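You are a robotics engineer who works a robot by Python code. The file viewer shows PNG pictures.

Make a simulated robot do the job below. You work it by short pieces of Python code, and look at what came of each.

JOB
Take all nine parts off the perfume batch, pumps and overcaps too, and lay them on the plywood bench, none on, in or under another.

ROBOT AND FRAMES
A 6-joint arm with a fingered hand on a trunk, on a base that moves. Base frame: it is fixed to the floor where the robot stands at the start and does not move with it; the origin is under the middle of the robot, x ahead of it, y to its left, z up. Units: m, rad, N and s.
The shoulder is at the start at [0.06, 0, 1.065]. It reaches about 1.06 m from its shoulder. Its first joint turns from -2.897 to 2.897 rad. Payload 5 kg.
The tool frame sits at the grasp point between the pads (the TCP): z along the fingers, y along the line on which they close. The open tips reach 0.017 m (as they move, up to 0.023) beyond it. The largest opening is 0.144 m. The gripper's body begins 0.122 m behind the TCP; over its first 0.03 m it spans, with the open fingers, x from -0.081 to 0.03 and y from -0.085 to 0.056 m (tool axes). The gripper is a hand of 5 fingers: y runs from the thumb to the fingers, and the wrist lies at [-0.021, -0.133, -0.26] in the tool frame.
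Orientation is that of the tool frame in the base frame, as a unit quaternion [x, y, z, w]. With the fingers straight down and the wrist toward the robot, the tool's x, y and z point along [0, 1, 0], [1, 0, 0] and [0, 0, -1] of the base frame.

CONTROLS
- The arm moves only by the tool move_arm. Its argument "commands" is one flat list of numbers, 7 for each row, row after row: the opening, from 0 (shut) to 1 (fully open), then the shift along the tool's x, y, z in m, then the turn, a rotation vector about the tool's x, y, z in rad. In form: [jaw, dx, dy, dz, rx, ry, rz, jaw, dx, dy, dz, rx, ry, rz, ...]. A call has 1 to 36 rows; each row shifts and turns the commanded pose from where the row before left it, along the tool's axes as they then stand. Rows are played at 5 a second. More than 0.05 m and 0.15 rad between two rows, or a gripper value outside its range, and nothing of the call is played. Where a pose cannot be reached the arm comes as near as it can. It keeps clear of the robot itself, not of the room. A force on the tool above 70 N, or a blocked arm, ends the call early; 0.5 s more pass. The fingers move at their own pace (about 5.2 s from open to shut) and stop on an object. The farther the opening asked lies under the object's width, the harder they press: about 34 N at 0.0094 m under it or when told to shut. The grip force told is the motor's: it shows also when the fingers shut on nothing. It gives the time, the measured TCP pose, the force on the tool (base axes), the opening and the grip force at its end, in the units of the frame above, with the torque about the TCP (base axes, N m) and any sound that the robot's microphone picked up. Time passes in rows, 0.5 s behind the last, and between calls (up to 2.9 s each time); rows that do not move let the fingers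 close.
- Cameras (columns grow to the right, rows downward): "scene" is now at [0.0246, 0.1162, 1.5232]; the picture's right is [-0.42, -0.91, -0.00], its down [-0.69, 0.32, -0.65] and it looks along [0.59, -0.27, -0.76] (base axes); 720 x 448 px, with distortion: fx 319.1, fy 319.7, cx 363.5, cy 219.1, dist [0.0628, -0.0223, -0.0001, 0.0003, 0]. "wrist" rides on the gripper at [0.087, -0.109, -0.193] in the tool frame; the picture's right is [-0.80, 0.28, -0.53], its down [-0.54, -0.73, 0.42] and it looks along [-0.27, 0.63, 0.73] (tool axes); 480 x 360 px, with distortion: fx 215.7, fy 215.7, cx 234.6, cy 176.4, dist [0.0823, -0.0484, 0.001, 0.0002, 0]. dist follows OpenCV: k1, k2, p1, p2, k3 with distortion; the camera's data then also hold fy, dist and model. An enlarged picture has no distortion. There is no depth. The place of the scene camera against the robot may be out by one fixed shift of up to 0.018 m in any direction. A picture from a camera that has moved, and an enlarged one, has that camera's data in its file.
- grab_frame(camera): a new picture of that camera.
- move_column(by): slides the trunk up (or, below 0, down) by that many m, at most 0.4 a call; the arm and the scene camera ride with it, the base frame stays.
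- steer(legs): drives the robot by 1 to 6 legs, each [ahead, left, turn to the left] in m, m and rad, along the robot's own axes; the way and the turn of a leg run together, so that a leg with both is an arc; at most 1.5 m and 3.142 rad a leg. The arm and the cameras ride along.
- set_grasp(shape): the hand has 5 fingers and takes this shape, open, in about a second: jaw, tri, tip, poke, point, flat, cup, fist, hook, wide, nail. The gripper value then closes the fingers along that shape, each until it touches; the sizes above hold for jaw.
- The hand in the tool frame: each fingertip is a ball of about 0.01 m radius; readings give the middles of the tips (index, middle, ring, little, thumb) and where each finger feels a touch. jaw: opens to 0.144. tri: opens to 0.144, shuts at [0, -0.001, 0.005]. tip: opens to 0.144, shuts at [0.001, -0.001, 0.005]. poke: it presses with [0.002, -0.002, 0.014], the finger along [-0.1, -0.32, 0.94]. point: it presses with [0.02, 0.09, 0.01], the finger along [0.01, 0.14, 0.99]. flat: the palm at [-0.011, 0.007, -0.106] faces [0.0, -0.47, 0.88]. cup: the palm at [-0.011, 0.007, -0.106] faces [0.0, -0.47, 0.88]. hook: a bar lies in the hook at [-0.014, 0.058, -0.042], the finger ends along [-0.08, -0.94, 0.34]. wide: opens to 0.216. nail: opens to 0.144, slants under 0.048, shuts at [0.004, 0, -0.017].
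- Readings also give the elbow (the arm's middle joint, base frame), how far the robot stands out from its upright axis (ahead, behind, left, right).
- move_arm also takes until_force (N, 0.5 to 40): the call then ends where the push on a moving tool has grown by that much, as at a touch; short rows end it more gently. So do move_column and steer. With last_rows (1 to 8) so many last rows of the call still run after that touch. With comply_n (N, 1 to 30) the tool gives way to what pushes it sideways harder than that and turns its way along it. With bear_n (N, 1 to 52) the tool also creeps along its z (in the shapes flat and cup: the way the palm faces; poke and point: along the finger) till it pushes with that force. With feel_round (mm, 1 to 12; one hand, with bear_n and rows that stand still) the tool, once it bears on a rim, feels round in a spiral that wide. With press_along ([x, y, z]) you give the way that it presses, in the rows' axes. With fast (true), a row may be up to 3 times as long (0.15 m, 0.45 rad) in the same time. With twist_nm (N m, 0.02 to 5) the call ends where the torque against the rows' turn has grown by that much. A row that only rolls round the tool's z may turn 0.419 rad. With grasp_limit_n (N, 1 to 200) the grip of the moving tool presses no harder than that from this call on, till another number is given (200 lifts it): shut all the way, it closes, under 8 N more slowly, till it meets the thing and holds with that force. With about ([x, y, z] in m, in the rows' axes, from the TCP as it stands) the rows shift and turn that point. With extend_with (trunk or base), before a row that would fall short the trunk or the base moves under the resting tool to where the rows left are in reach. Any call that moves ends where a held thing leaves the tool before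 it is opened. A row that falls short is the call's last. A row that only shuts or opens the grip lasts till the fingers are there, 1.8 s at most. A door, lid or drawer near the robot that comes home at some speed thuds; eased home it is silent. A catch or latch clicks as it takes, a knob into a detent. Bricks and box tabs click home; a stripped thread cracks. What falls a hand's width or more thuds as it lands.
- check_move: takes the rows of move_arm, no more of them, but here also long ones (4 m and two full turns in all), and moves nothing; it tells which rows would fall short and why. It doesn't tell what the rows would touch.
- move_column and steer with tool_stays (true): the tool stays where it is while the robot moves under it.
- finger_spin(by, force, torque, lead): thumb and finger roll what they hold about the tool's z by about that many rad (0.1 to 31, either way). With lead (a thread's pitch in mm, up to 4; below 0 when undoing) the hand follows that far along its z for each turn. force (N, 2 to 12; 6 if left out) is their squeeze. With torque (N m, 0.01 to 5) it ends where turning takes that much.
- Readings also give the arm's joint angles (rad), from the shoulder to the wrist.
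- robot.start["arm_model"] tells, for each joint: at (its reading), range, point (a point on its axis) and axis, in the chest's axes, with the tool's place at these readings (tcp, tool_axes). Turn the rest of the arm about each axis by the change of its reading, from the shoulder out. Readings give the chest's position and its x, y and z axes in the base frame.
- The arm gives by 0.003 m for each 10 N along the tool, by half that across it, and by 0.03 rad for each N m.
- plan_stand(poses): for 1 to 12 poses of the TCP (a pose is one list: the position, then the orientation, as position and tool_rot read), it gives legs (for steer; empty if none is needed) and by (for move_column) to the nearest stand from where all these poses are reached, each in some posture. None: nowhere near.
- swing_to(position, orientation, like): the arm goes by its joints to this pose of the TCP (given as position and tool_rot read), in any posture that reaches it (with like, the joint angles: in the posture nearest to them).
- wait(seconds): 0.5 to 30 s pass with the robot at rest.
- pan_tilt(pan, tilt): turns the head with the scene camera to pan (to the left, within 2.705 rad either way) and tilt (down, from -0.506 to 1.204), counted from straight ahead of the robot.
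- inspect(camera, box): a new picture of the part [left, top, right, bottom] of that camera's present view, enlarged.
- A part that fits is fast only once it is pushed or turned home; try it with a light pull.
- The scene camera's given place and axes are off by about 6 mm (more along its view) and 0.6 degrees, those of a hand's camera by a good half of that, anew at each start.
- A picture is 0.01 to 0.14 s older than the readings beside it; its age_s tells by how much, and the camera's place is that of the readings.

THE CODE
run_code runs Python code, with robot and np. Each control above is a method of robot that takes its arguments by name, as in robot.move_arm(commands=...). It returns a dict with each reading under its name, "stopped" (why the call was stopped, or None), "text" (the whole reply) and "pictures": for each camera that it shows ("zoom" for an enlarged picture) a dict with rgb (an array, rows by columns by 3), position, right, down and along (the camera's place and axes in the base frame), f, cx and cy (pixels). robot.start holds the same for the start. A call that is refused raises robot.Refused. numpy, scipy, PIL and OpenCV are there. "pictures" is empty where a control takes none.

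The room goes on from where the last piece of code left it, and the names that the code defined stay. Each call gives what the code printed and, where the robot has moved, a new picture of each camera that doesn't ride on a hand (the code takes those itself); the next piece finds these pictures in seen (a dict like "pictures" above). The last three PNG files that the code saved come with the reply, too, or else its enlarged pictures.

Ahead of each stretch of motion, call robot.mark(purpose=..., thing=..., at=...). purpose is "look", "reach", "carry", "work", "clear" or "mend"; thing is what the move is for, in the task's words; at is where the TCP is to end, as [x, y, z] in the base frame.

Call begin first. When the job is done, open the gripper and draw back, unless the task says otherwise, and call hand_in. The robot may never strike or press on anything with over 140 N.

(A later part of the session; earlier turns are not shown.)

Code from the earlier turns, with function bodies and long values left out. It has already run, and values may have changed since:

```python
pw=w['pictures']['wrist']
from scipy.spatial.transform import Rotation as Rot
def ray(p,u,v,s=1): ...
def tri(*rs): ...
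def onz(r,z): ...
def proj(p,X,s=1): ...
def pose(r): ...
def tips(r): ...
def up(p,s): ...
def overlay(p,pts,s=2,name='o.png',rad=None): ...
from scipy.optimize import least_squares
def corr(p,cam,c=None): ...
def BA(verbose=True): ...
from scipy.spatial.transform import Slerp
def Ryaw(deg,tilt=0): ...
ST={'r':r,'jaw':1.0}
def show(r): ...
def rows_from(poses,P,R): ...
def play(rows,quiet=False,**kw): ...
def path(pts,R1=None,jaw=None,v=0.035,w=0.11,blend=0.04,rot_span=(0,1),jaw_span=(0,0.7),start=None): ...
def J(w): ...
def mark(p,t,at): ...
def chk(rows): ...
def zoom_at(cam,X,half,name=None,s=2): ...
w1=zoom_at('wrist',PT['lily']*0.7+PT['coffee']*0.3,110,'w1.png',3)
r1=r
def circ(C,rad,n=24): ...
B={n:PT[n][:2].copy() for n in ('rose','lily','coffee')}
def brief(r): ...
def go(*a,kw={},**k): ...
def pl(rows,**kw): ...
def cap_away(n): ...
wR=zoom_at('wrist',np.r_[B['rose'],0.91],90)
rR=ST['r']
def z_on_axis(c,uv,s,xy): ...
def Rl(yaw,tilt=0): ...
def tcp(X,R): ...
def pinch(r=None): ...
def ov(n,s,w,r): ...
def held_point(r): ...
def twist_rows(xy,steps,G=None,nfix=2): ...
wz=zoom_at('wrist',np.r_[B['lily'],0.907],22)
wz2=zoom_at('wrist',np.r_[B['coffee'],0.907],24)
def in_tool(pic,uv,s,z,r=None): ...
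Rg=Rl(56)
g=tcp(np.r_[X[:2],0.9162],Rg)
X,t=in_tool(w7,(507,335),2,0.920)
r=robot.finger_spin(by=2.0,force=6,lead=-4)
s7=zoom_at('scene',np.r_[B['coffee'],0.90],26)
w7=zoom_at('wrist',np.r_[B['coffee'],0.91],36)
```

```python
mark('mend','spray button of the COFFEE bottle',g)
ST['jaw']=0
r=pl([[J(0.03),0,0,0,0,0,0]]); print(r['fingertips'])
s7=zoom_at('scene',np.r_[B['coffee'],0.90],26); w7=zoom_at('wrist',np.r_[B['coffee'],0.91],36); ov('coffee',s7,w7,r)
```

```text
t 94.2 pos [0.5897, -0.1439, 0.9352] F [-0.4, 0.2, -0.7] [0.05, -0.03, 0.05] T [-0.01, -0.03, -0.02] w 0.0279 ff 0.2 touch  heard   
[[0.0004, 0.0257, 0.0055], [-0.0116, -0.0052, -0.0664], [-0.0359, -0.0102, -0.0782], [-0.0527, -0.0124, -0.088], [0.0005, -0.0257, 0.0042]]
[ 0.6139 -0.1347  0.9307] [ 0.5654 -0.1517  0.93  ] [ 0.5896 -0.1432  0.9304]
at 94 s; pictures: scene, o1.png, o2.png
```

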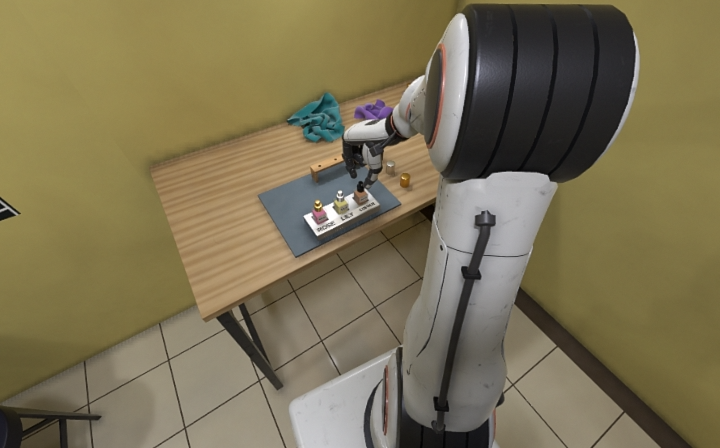

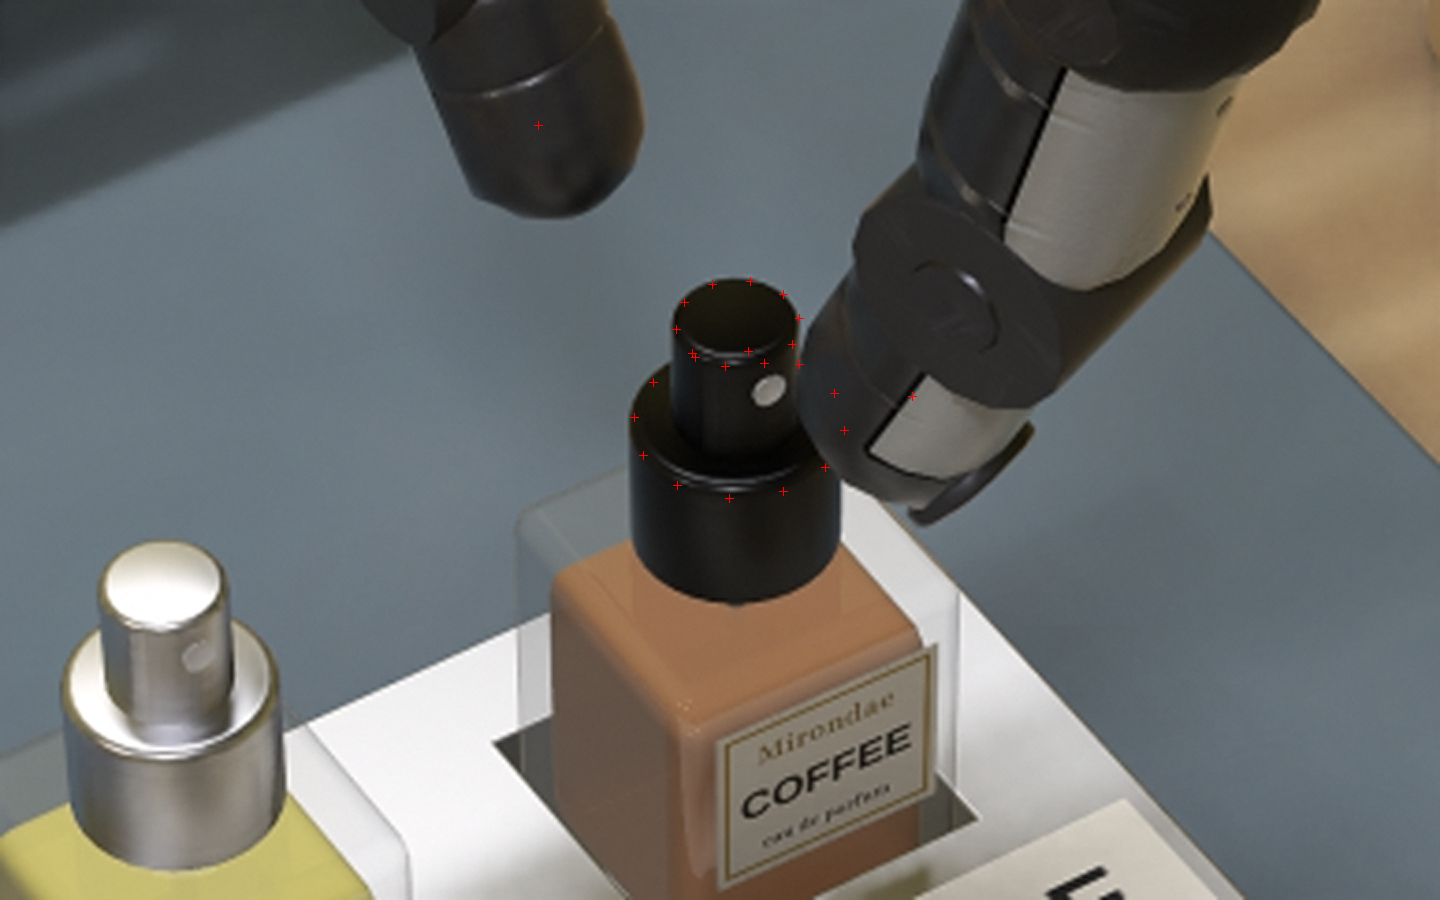

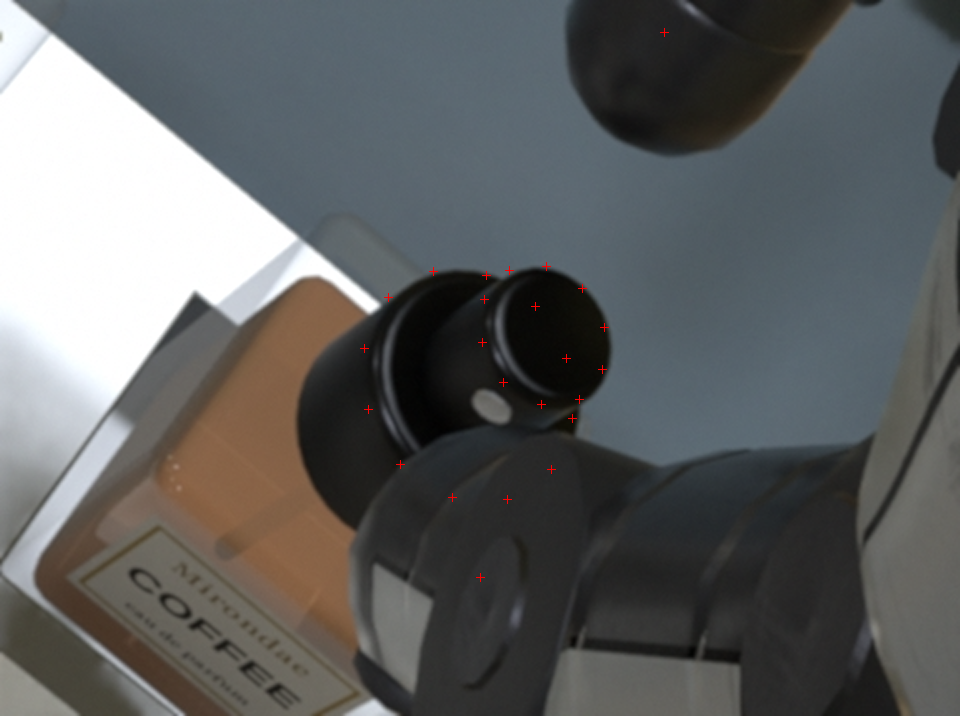

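```python
AM=robot.start['arm_model']
def fk(q,r=None):
    r=r or ST['r']; M=np.eye(3);t=np.zeros(3);pts=[]
    for i in range(7):
        a=np.array(AM['axis'][i]);p=np.array(AM['point'][i]); pts.append(M@p+t)
        if np.linalg.norm(a)<0.5: continue
        Ri=Rot.from_rotvec(a/np.linalg.norm(a)*(q[i]-AM['at'][i])).as_matrix(); t=t+M@(p-Ri@p); M=M@Ri
    C=np.array(r['chest axes']).T; c=np.array(r['chest position'])
    return c+C@(M@AM['tcp']+t), C@M@np.array(AM['tool_axes']).T, [c+C@p for p in pts]
def ik(P,R,q0=None):
    q0=np.array(ST['r']['joint angles'] if q0 is None else q0); idx=[0,1,3,4,5,6]
    def f(x):
        q=np.zeros(7);q[idx]=x;p,M,_=fk(q); return np.r_[p-P,0.3*Rot.from_matrix(M.T@R).as_rotvec(),1e-4*(x-q0[idx])]
    s=least_squares(f,q0[idx]); q=np.zeros(7);q[idx]=s.x; return q,np.linalg.norm(s.fun[:6])
def ikpath(P1,R1,start=None,q=None,n=8):
    P,R=start or pose(ST['r']); sl=Slerp([0,1],Rot.from_matrix([R,R1])); mn=9
    for t in np.linspace(0,1,n+1)[1:]:
        q,e=ik(P+(P1-P)*t,sl(t).as_matrix(),q); mn=min(mn,abs(q[5]))
    return q,e,mn
print(fk(ST['r']['joint angles'])[0],ST['r']['position'])
for tilt in (0,25):
  for yaw in (-10,10,30,50,70,90):
    q,e,mn=ikpath(np.r_[B['coffee'],0.905],Ryaw(yaw,tilt)); print('grip',tilt,yaw,q.round(2),round(e,4))
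for P1 in ([0.72,0.22,0.84],[0.58,0.2,0.84],[0.68,-0.42,0.84]):
  for yaw in (0,20,40,60):
    R1=Ryaw(yaw,-52); q,e,mn=ikpath(np.array(P1),R1); print('lay',P1,yaw,q.round(2),round(e,4),round(mn,2),'cam',(P1+R1@[0.087,-0.109,-0.193]).round(3),'wrist',fk(q)[2][5].round(3))
```

```text
[ 0.5906 -0.1432  0.9361] [0.5897, -0.1439, 0.9352]
grip 0 -10 [ 0.35  0.14  0.    2.16  0.42  0.26 -0.68] 0.0
grip 0 10 [ 0.44  0.2   0.    2.08  0.75  0.54 -1.48] 0.0
grip 0 30 [ 0.5   0.29  0.    1.96  0.66  0.85 -1.87] 0.0
grip 0 50 [ 0.52  0.4   0.    1.8   0.48  1.15 -2.17] 0.0
grip 0 70 [ 0.5   0.52  0.    1.62  0.28  1.44 -2.46] 0.0
grip 0 90 [ 0.47  0.63  0.    1.45  0.05  1.71 -2.75] 0.0
grip 25 -10 [ 0.59  0.28  0.    2.08  1.01  0.74 -1.41] 0.0
grip 25 10 [ 0.61  0.42  0.    1.87  0.72  1.06 -1.6 ] 0.0
grip 25 30 [ 0.6   0.57  0.    1.63  0.46  1.38 -1.8 ] 0.0
grip 25 50 [ 0.55  0.72  0.    1.38  0.2   1.7  -2.04] 0.0
grip 25 70 [ 0.48  0.86  0.    1.14 -0.09  2.02 -2.34] 0.0
grip 25 90 [ 0.4   0.98  0.    0.93 -0.42  2.35 -2.71] 0.0
lay [0.72, 0.22, 0.84] 0 [-0.66  0.98  0.    1.23 -1.6   1.42  0.57] 0.0 0.24 cam [0.611 0.426 0.89 ] wrist [0.587 0.412 1.017]
lay [0.72, 0.22, 0.84] 20 [-0.65  0.78  0.    1.6  -1.78  1.05  0.82] 0.0 0.09 cam [0.547 0.376 0.89 ] wrist [0.529 0.355 1.017]
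lay [0.72, 0.22, 0.84] 40 [-0.58  0.64  0.    1.87  1.33 -0.76 -1.6 ] 0.0 0.1 cam [0.504 0.307 0.89 ] wrist [0.494 0.281 1.017]
lay [0.72, 0.22, 0.84] 60 [-0.44  0.56  0.    2.03  3.34  0.6  -4.64] 0.0 0.24 cam [0.487 0.228 0.89 ] wrist [0.487 0.201 1.017]
lay [0.58, 0.2, 0.84] 0 [-0.79  0.7   0.    1.75 -1.61  1.42  0.85] 0.0 0.2 cam [0.471 0.406 0.89 ] wrist [0.447 0.392 1.017]
lay [0.58, 0.2, 0.84] 20 [-0.8   0.55  0.    2.03 -1.85  1.14  1.05] 0.0 0.05 cam [0.407 0.356 0.89 ] wrist [0.389 0.335 1.017]
lay [0.58, 0.2, 0.84] 40 [-0.73  0.42  0.    2.27  1.36 -0.94 -1.34] 0.0 0.15 cam [0.364 0.287 0.89 ] wrist [0.354 0.261 1.017]
lay [0.58, 0.2, 0.84] 60 [-0.56  0.34  0.    2.44  3.36  0.83 -4.66] 0.0 0.3 cam [0.347 0.208 0.89 ] wrist [0.347 0.181 1.017]
lay [0.68, -0.42, 0.84] 0 [ 0.44  0.68  0.    1.8   0.89 -0.55 -1.49] 0.0 0.03 cam [ 0.571 -0.214  0.89 ] wrist [ 0.547 -0.228  1.017]
lay [0.68, -0.42, 0.84] 20 [ 0.59  0.64  0.    1.88  2.74  0.51 -4.22] 0.0 0.26 cam [ 0.507 -0.264  0.89 ] wrist [ 0.489 -0.285  1.017]
lay [0.68, -0.42, 0.84] 40 [ 0.74  0.67  0.    1.81  1.85  0.71 -3.78] 0.0 0.54 cam [ 0.464 -0.333  0.89 ] wrist [ 0.454 -0.359  1.017]
lay [0.68, -0.42, 0.84] 60 [ 0.85  0.78  0.    1.61  1.24  1.03 -3.65] 0.0 0.75 cam [ 0.447 -0.412  0.89 ] wrist [ 0.447 -0.439  1.017]
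at 94 s; pictures: none, as the robot has not moved
```

```python
for n in ('coffee','rose'):
 for tilt in (40,50):
  for yaw in (-30,-15,0,15,30,45):
    q,e,mn=ikpath(np.r_[B[n],0.903],Ryaw(yaw,tilt)); print(n,'grip',tilt,yaw,q.round(2),round(e,4),round(mn,2))
st=(np.r_[B['coffee'],0.99],Ryaw(20,45)); qs,_,_=ikpath(*st); print(qs)
for P1 in ([0.76,-0.38,0.84],[0.62,-0.40,0.84],[0.7,0.2,0.84],[0.56,0.2,0.84]):
 for tilt in (-15,-25,-35):
  for yaw in ((10,25,40) if P1[1]<0 else (50,65,80)):
    R1=Ryaw(yaw,tilt); q,e,mn=ikpath(np.array(P1),R1,st,qs); print('lay',P1,tilt,yaw,q.round(2),round(e,4),round(mn,2))
```

```text
coffee grip 40 -30 [ 0.64  0.26  0.    2.26  1.52  0.72 -1.55] 0.0 0.72
coffee grip 40 -15 [ 0.68  0.37  0.    2.08  1.14  0.95 -1.53] 0.0 0.82
coffee grip 40 0 [ 0.69  0.5   0.    1.88  0.85  1.18 -1.58] 0.0 0.85
coffee grip 40 15 [ 0.67  0.62  0.    1.66  0.6   1.42 -1.66] 0.0 0.88
coffee grip 40 30 [ 0.63  0.76  0.    1.43  0.37  1.68 -1.79] 0.0 0.91
coffee grip 40 45 [ 0.58  0.89  0.    1.2   0.13  1.95 -1.96] 0.0 0.94
coffee grip 50 -30 [ 0.71  0.35  0.    2.24  1.52  0.95 -1.65] 0.0 0.81
coffee grip 50 -15 [ 0.74  0.47  0.    2.04  1.14  1.14 -1.6 ] 0.0 0.84
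coffee grip 50 0 [ 0.74  0.6   0.    1.81  0.83  1.36 -1.61] 0.0 0.88
coffee grip 50 15 [ 0.7   0.74  0.    1.57  0.57  1.6  -1.67] 0.0 0.91
coffee grip 50 30 [ 0.65  0.88  0.    1.31  0.32  1.87 -1.79] 0.0 0.93
coffee grip 50 45 [ 0.59  1.03  0.    1.03  0.04  2.19 -1.97] 0.0 0.96
rose grip 40 -30 [ 0.34  0.09  0.    2.49  1.98  0.57 -1.72] 0.0 0.57
rose grip 40 -15 [ 0.44  0.19  0.    2.34  1.47  0.77 -1.6 ] 0.0 0.77
rose grip 40 0 [ 0.49  0.31  0.    2.17  1.11  0.99 -1.59] 0.0 0.82
rose grip 40 15 [ 0.49  0.44  0.    1.98  0.83  1.21 -1.64] 0.0 0.85
rose grip 40 30 [ 0.46  0.56  0.    1.77  0.59  1.43 -1.73] 0.0 0.88
rose grip 40 45 [ 0.41  0.68  0.    1.56  0.36  1.67 -1.85] 0.0 0.91
rose grip 50 -30 [ 0.43  0.19  0.    2.5   1.93  0.84 -1.81] 0.0 0.76
rose grip 50 -15 [ 0.52  0.3   0.    2.33  1.46  1.   -1.7 ] 0.0 0.82
rose grip 50 0 [ 0.55  0.42  0.    2.12  1.1   1.18 -1.66] 0.0 0.85
rose grip 50 15 [ 0.53  0.55  0.    1.91  0.8   1.39 -1.67] 0.0 0.88
rose grip 50 30 [ 0.49  0.68  0.    1.68  0.55  1.61 -1.74] 0.0 0.91
rose grip 50 45 [ 0.43  0.81  0.    1.45  0.3   1.86 -1.85] 0.0 0.94
[ 0.6751  0.6016  0.      1.5036  0.4301  1.7163 -1.62  ]
lay [0.76, -0.38, 0.84] -15 10 [ 0.57  0.84  0.    1.26  0.47  0.54 -1.43] 0.0 0.54
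lay [0.76, -0.38, 0.84] -15 25 [ 0.61  0.9   0.    1.15  0.54  0.78 -1.84] 0.0 0.78
lay [0.76, -0.38, 0.84] -15 40 [ 0.65  1.    0.    0.97  0.47  1.07 -2.12] 0.0 1.07
lay [0.76, -0.38, 0.84] -25 10 [ 0.52  0.78  0.    1.4   0.48  0.28 -1.4 ] 0.0 0.28
lay [0.76, -0.38, 0.84] -25 25 [ 0.58  0.81  0.    1.35  0.77  0.51 -2.02] 0.0 0.51
lay [0.76, -0.38, 0.84] -25 40 [ 0.63  0.87  0.    1.23  0.72  0.8  -2.33] 0.0 0.8
lay [0.76, -0.38, 0.84] -35 10 [ 0.47  0.75  0.    1.52 -0.37  0.02 -0.49] 0.0 0.02
lay [0.76, -0.38, 0.84] -35 25 [ 0.55  0.75  0.    1.51  1.3   0.29 -2.53] 0.0 0.29
lay [0.76, -0.38, 0.84] -35 40 [ 0.62  0.8   0.    1.43  1.1   0.6  -2.69] 0.0 0.6
lay [0.62, -0.4, 0.84] -15 10 [ 0.73  0.59  0.    1.7   0.86  0.5  -1.95] 0.0 0.5
lay [0.62, -0.4, 0.84] -15 25 [ 0.78  0.65  0.    1.6   0.76  0.75 -2.22] 0.0 0.75
lay [0.62, -0.4, 0.84] -15 40 [ 0.81  0.73  0.    1.47  0.61  1.01 -2.43] 0.0 1.01
lay [0.62, -0.4, 0.84] -25 10 [ 0.68  0.54  0.    1.83  1.3   0.28 -2.35] 0.0 0.28
lay [0.62, -0.4, 0.84] -25 25 [ 0.75  0.57  0.    1.76  1.1   0.55 -2.53] 0.0 0.55
lay [0.62, -0.4, 0.84] -25 40 [ 0.81  0.64  0.    1.65  0.88  0.82 -2.69] 0.0 0.82
lay [0.62, -0.4, 0.84] -35 10 [ 0.63  0.51  0.    1.93  2.44  0.22 -3.52] 0.0 0.22
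lay [0.62, -0.4, 0.84] -35 25 [ 0.72  0.53  0.    1.9   1.65  0.45 -3.1 ] 0.0 0.45
lay [0.62, -0.4, 0.84] -35 40 [ 0.8   0.58  0.    1.81  1.25  0.71 -3.08] 0.0 0.71
lay [0.7, 0.2, 0.84] -15 50 [-0.24  0.52  0.    1.82  0.88  0.27 -1.65] 0.0 0.27
lay [0.7, 0.2, 0.84] -15 65 [-0.18  0.56  0.    1.76  0.9   0.52 -2.04] 0.0 0.52
lay [0.7, 0.2, 0.84] -15 80 [-0.13  0.61  0.    1.66  0.78  0.77 -2.29] 0.0 0.77
lay [0.7, 0.2, 0.84] -25 50 [-0.31  0.49  0.    1.91  1.91  0.04 -2.63] 0.0 0.04
lay [0.7, 0.2, 0.84] -25 65 [-0.23  0.5   0.    1.89  1.37  0.31 -2.47] 0.0 0.31
lay [0.7, 0.2, 0.84] -25 80 [-0.16  0.54  0.    1.82  1.11  0.58 -2.6 ] 0.0 0.58
lay [0.7, 0.2, 0.84] -35 50 [-0.38  0.48  0.    1.98  3.7   0.24 -4.57] 0.0 0.1
lay [0.7, 0.2, 0.84] -35 65 [-0.28  0.47  0.    2.    2.35  0.27 -3.49] 0.0 0.27
lay [0.7, 0.2, 0.84] -35 80 [-0.19  0.5   0.    1.95  1.64  0.49 -3.15] 0.0 0.49
lay [0.56, 0.2, 0.84] -15 50 [-0.33  0.23  0.    2.26  1.74  0.16 -2.41] 0.0 0.16
lay [0.56, 0.2, 0.84] -15 65 [-0.24  0.26  0.    2.22  1.32  0.4  -2.39] 0.0 0.4
lay [0.56, 0.2, 0.84] -15 80 [-0.18  0.31  0.    2.14  1.06  0.64 -2.51] 0.0 0.64
lay [0.56, 0.2, 0.84] -25 50 [-0.43  0.22  0.    2.33  3.36  0.19 -4.07] 0.0 0.19
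lay [0.56, 0.2, 0.84] -25 65 [-0.31  0.22  0.    2.32  2.07  0.29 -3.11] 0.0 0.29
lay [0.56, 0.2, 0.84] -25 80 [-0.21  0.25  0.    2.27  1.5   0.51 -2.94] 0.0 0.51
lay [0.56, 0.2, 0.84] -35 50 [-0.53  0.23  0.    2.38  3.69  0.44 -4.54] 0.0 0.21
lay [0.56, 0.2, 0.84] -35 65 [-0.39  0.21  0.    2.41  2.84  0.4  -3.97] 0.0 0.36
lay [0.56, 0.2, 0.84] -35 80 [-0.26  0.23  0.    2.39  2.05  0.52 -3.56] 0.0 0.52
at 94 s; pictures: none, as the robot has not moved
```

```python
PC=np.array([0.0006,-0.0006,0.0052])
Rg=Rl(-15,45); g=tcp(np.r_[B['coffee'],0.8998],Rg)
mark('reach','pump of the COFFEE bottle',g)
r=go([g+[0,0,0.02],g],Rg,J(0.036),v=0.006,w=0.13,rot_span=(0,0.85),jaw_span=(0,0.2),blend=0.005); print(r['fingertips'],r['joint angles'])
s7=zoom_at('scene',np.r_[B['coffee'],0.90],30); w7=zoom_at('wrist',np.r_[B['coffee'],0.90],45); ov('coffee',s7,w7,r)
```

```text
t 96.8 pos [0.5926, -0.1491, 0.9033] F [0.1, -0.3, -0.3]  T [0.01, 0.01, 0.06] w 0.034 ff 0.0 touch  heard   
[[-0.0004, 0.0281, 0.0058], [-0.0116, -0.0052, -0.0664], [-0.0352, -0.0099, -0.0786], [-0.0509, -0.0113, -0.0878], [0.0001, -0.0295, 0.004]] [0.723, 0.408, 0.0, 2.098, 1.225, 1.033, -1.639]
[ 0.6207 -0.1537  0.9   ] [ 0.5653 -0.1378  0.8994] [ 0.593  -0.1457  0.8997]
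at 97 s; pictures: scene, o1.png, o2.png
```

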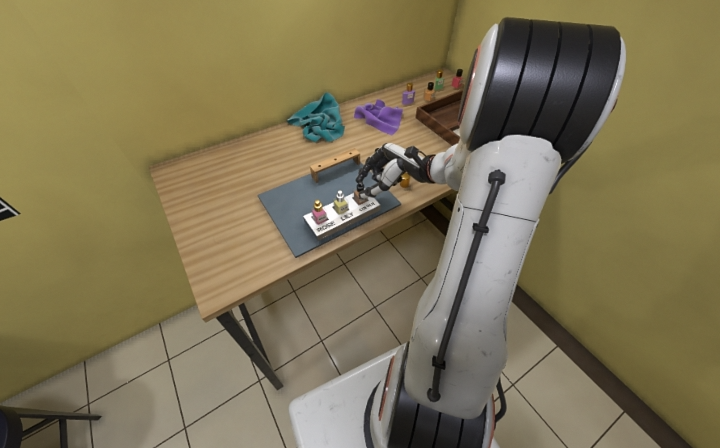

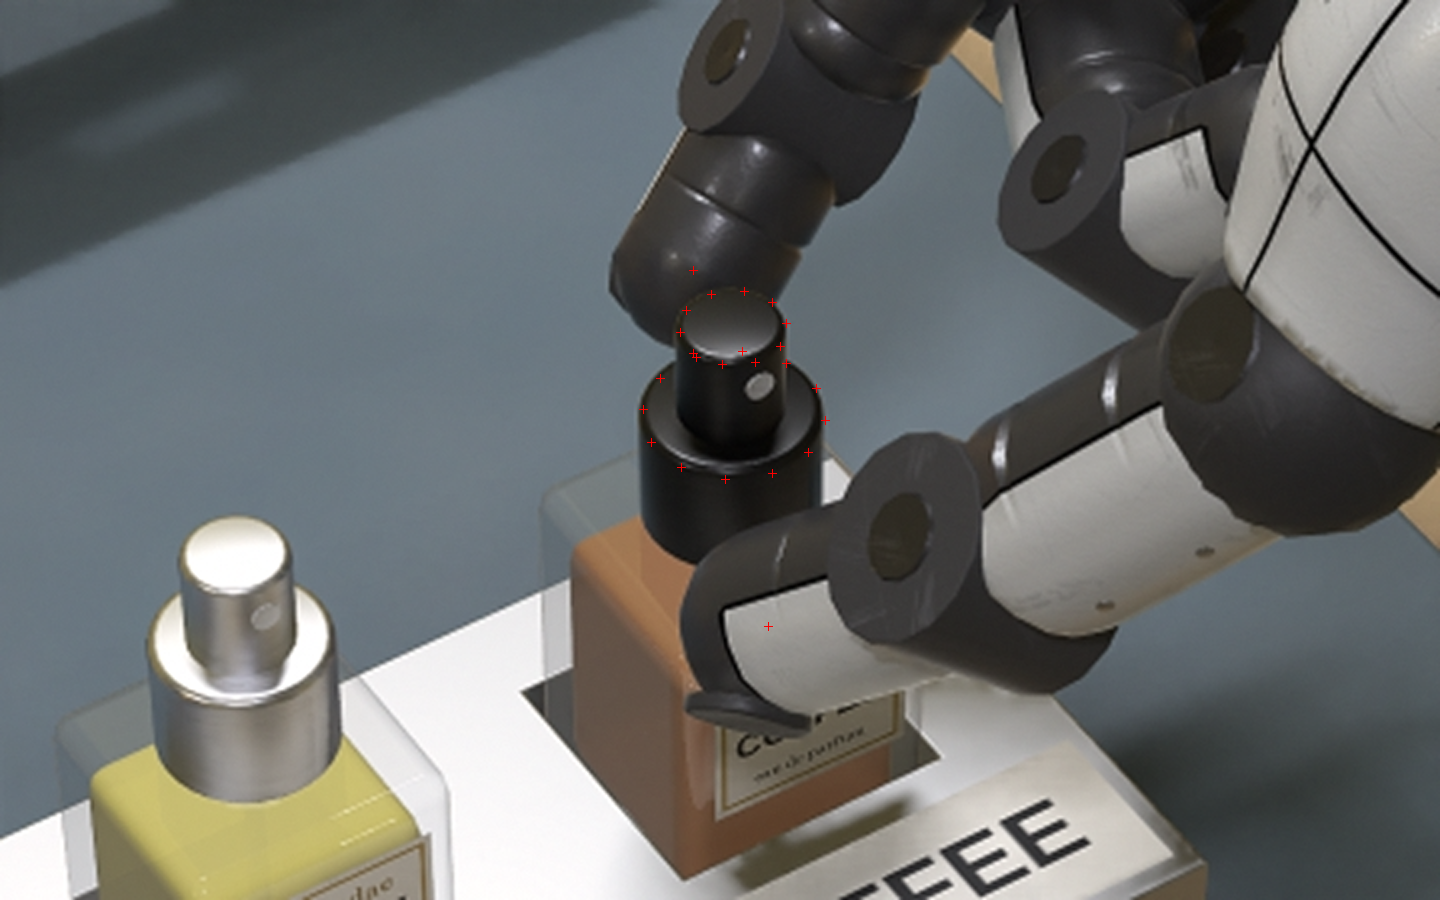

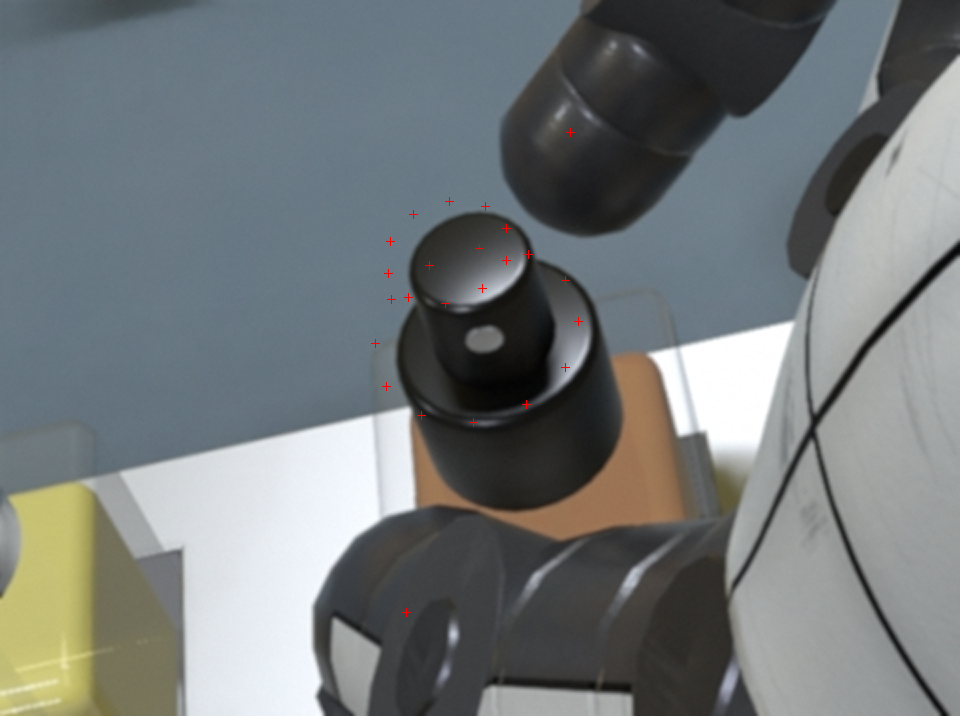

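```python
for p,rr in ((pw,robot.start),(w1,r1),(wR,rR),(w7,ST['r'])):
    P,R=pose(rr); print(R.T@(p['position']-P),R.T@p['right'],R.T@p['along'], proj(p,P)-[p['cx'],p['cy']], (proj(p,P)-[p['cx'],p['cy']])/p['f']*0.233)
T=tips(ST['r'])
overlay(corr(w7,'wrist'),[T[0],T[4]],2,'o2.png',0.01); overlay(corr(s7,'scene'),[T[0],T[4]],2,'o1.png',0.01)
```

```text
[ 0.0879 -0.11   -0.1912] [-0.7977  0.2818 -0.5333] [-0.2688  0.6253  0.7326] [-0.7909 44.9744] [-0.0009  0.0486]
[ 0.088  -0.1109 -0.1928] [-0.797   0.2849 -0.5326] [-0.2674  0.6243  0.734 ] [-1.9383 97.9721] [-0.0009  0.048 ]
[ 0.0887 -0.111  -0.1916] [-0.7957  0.2839 -0.5349] [-0.2677  0.6274  0.7312] [ -0.9615 121.8688] [-0.0004  0.0487]
[ 0.0849 -0.1111 -0.1925] [-0.7978  0.2823 -0.533 ] [-0.2674  0.6264  0.7321] [-17.0587 231.0412] [-0.0035  0.0468]
at 97 s; pictures: o2.png, o1.png
```

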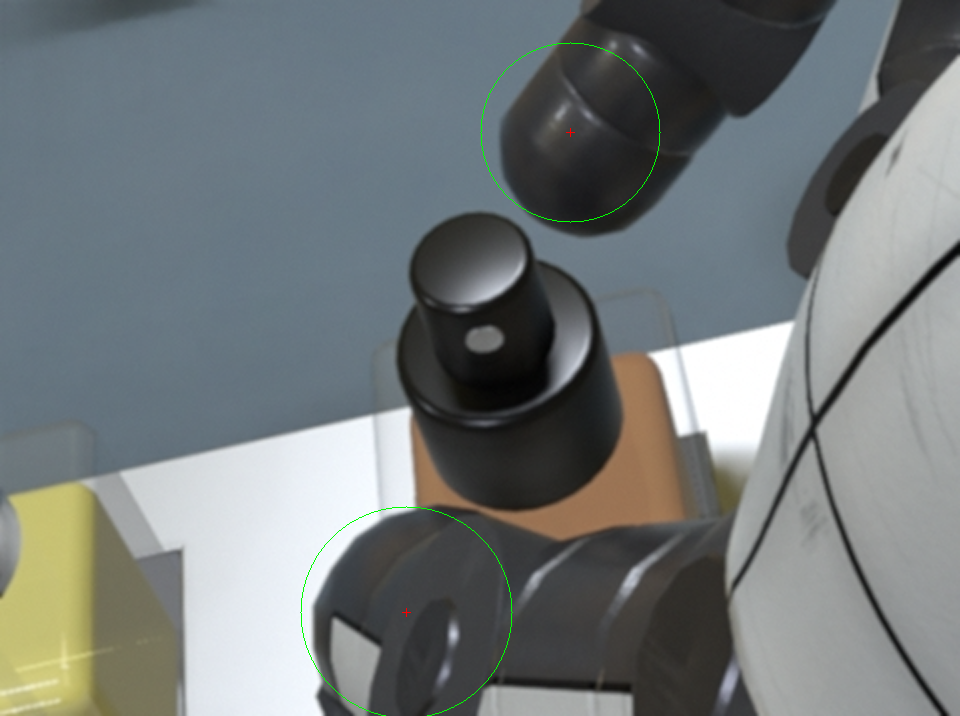

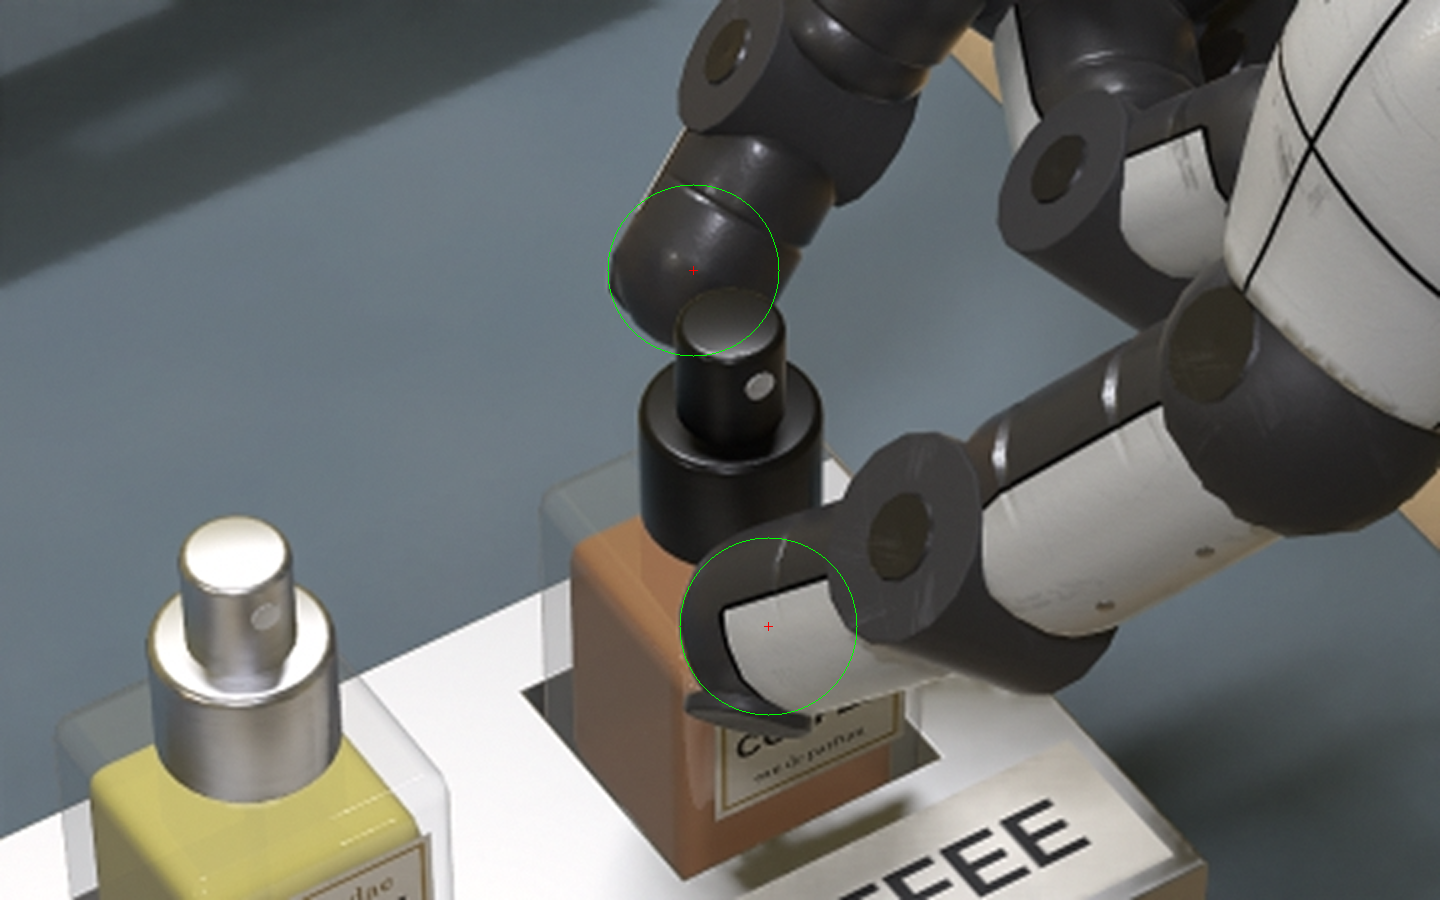

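```python
ST['cmd']=pose(ST['r'])
def play(rows,quiet=False,**kw):
    r=robot.move_arm(commands=[float(x) for row in rows for x in row],**kw); ST['r']=r; ST['jaw']=rows[-1][0]
    P,R=ST['cmd']; moved=False
    for row in rows:
        P=P+R@np.array(row[1:4]); R=R@Rot.from_rotvec(row[4:7]).as_matrix(); moved|=np.abs(row[1:]).max()>0
    Pm,Rm=pose(r)
    if r['stopped'] or np.linalg.norm(Pm-P)>0.006: P,R=Pm,Rm
    elif moved:
        P=P+0.25*(Pm-P); R=R@Rot.from_rotvec(0.25*Rot.from_matrix(R.T@Rm).as_rotvec()).as_matrix()
    ST['cmd']=(P,R)
    if not quiet: show(r)
    return r
def go(*a,kw={},**k):
    r=play(path(*a,start=ST['cmd'],**k),quiet=True,**kw); brief(r)
    if r['stopped']: raise RuntimeError(r['stopped'])
    return r
def twist_rows(steps,G=None,jaw=0):
    P,R=ST['cmd']; G=PC if G is None else G
    X=P+R@G; a=0; poses=[]
    for dz,da in steps:
        X=X+[0,0,dz];a+=da; Rn=Rot.from_rotvec([0,0,a]).as_matrix()@R; poses.append((X-Rn@G,Rn,jaw))
    return rows_from(poses,P,R)
r=pl([[J(0.023),0,-0.001,0,0,0,0],[0,0,0,0,0,0,0]],grasp_limit_n=15); print(r['fingertips'])
s8=zoom_at('scene',np.r_[B['coffee'],0.90],30,'s0.png',1)
mark('work','pump of the COFFEE bottle',g+[0,0,0.004])
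r=pl(twist_rows([(0.001,0.04)]*2+[(0.0003,0.08)]*8),twist_nm=0.3); print(r['fingertips'])
s7=zoom_at('scene',np.r_[B['coffee'],0.90],30,'s1.png',2); w7=zoom_at('wrist',np.r_[B['coffee'],0.90],45,'w1.png',2)
```

```text
t 98.3 pos [0.5903, -0.1493, 0.9039] F [-0.1, -0.5, 0.6]  T [0.01, 0.06, 0.0] w 0.0128 ff 15.3 touch [[0.0016, 0.0092, 0.0063], None, None, None, [0.0, -0.0139, 0.0061]] heard   
[[0.0009, 0.0166, 0.0057], [-0.0115, -0.005, -0.0752], [-0.0351, -0.0103, -0.0867], [-0.0503, -0.0106, -0.0958], [-0.0001, -0.0199, 0.0036]]
t 101.2 pos [0.5944, -0.1491, 0.9056] F [2.0, 1.6, -0.5]  T [0.03, -0.15, -0.14] w 0.0129 ff 15.0 touch [[0.0001, 0.0123, 0.0089], None, None, None, [0.0022, -0.0109, 0.0025]] heard   
[[0.0009, 0.0166, 0.0057], [-0.0125, -0.0029, -0.0836], [-0.0361, -0.0063, -0.0929], [-0.0527, -0.0081, -0.0998], [0.0015, -0.0185, 0.0037]]
at 101 s; pictures: scene, s0.png, s1.png, w1.png
```

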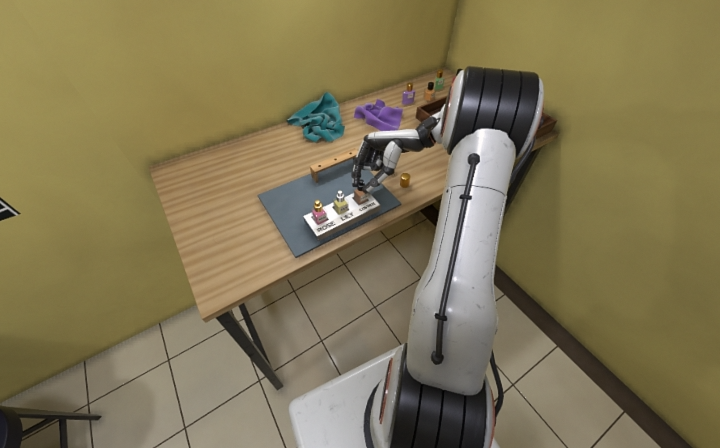

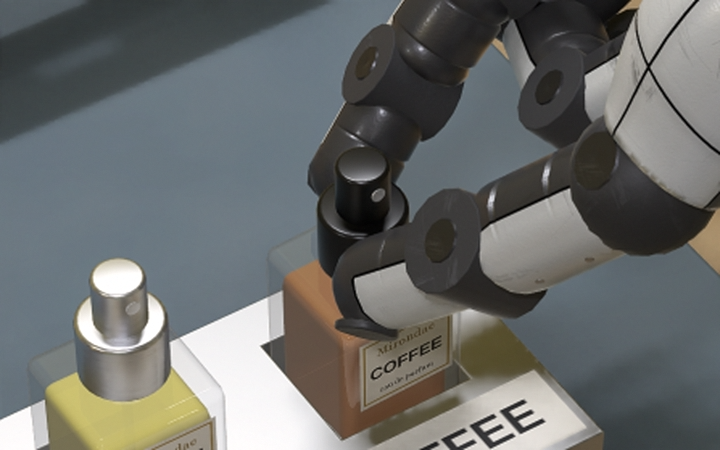

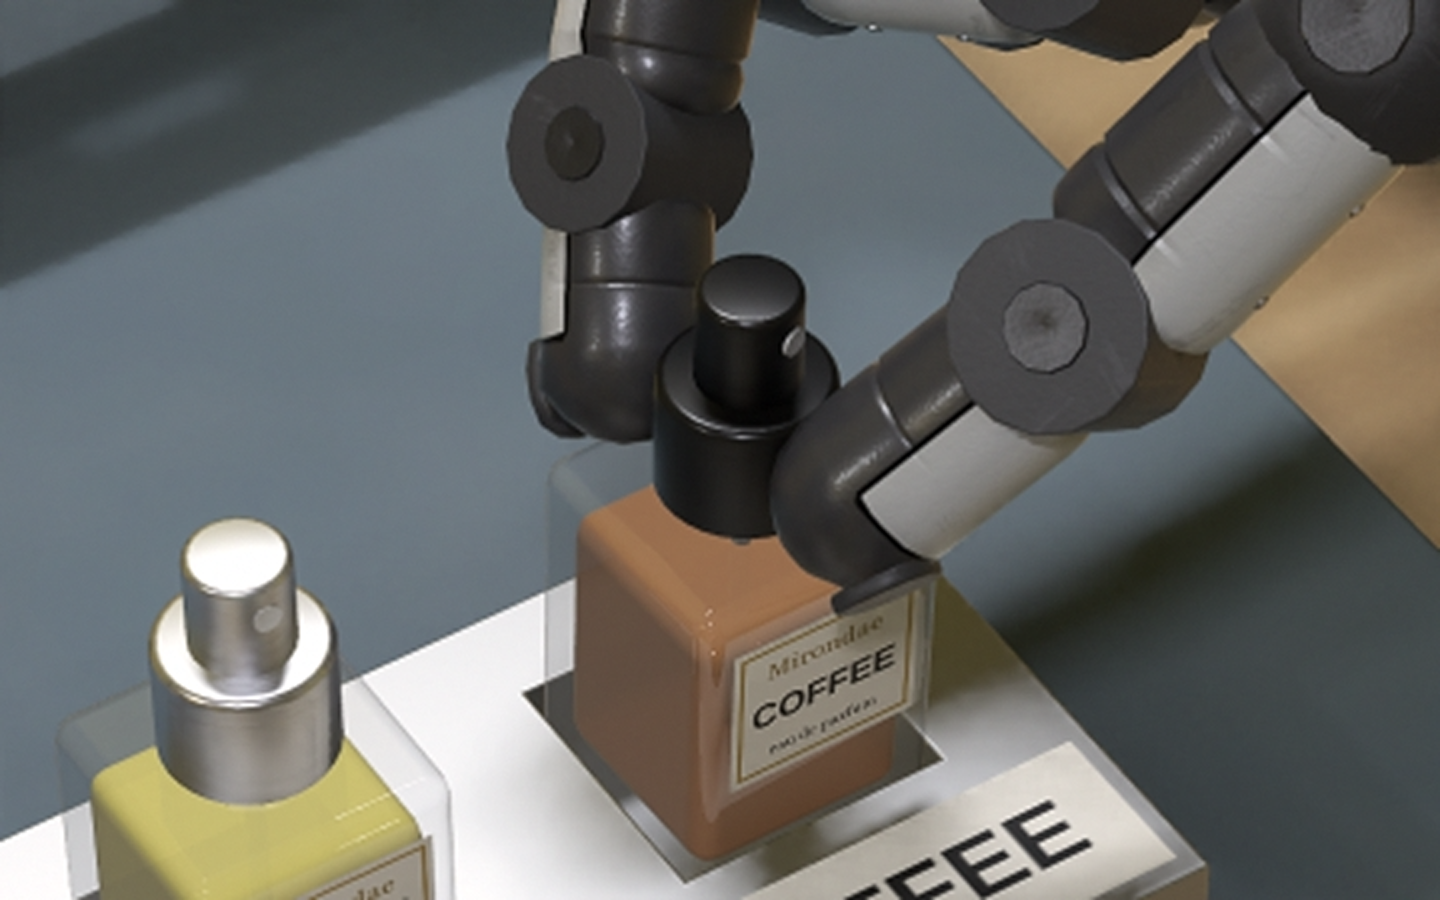

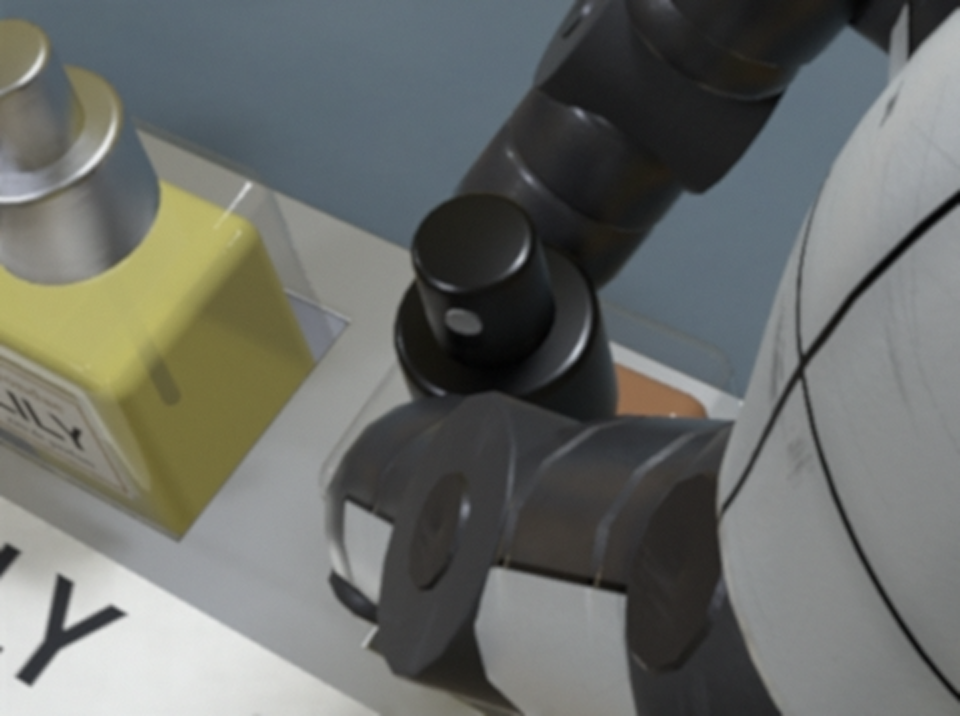

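```python
rows=twist_rows([(0.0,0.08)]*7); chk(rows)
r=pl(rows,twist_nm=0.3); print(r['fingertips'],r['joint angles'])
s7=zoom_at('scene',np.r_[B['coffee'],0.90],30,'s1.png',2); w7=zoom_at('wrist',np.r_[B['coffee'],0.90],45,'w1.png',2)
```

```text
every row is in reach
fingertips at the last pose, as now bent (base frame): [[0.599, -0.131, 0.904], [0.648, -0.189, 0.957], [0.666, -0.204, 0.947], [0.679, -0.215, 0.94], [0.58, -0.161, 0.905]]
t 102.9 pos [0.5947, -0.1465, 0.9081] F [-1.3, 3.9, -0.8]  T [0.13, 0.04, -0.28] w 0.015 ff 15.1 touch [[-0.0006, 0.0123, 0.009], None, None, None, [-0.0035, -0.0191, 0.0117]] heard   
[[0.0009, 0.0166, 0.0057], [-0.0115, -0.003, -0.0835], [-0.0361, -0.0063, -0.0929], [-0.0527, -0.0081, -0.0998], [0.0007, -0.0211, 0.004]] [0.541, 1.084, 0.0, 0.885, -0.134, 2.354, -2.182]
at 103 s; pictures: scene, s1.png, w1.png
```

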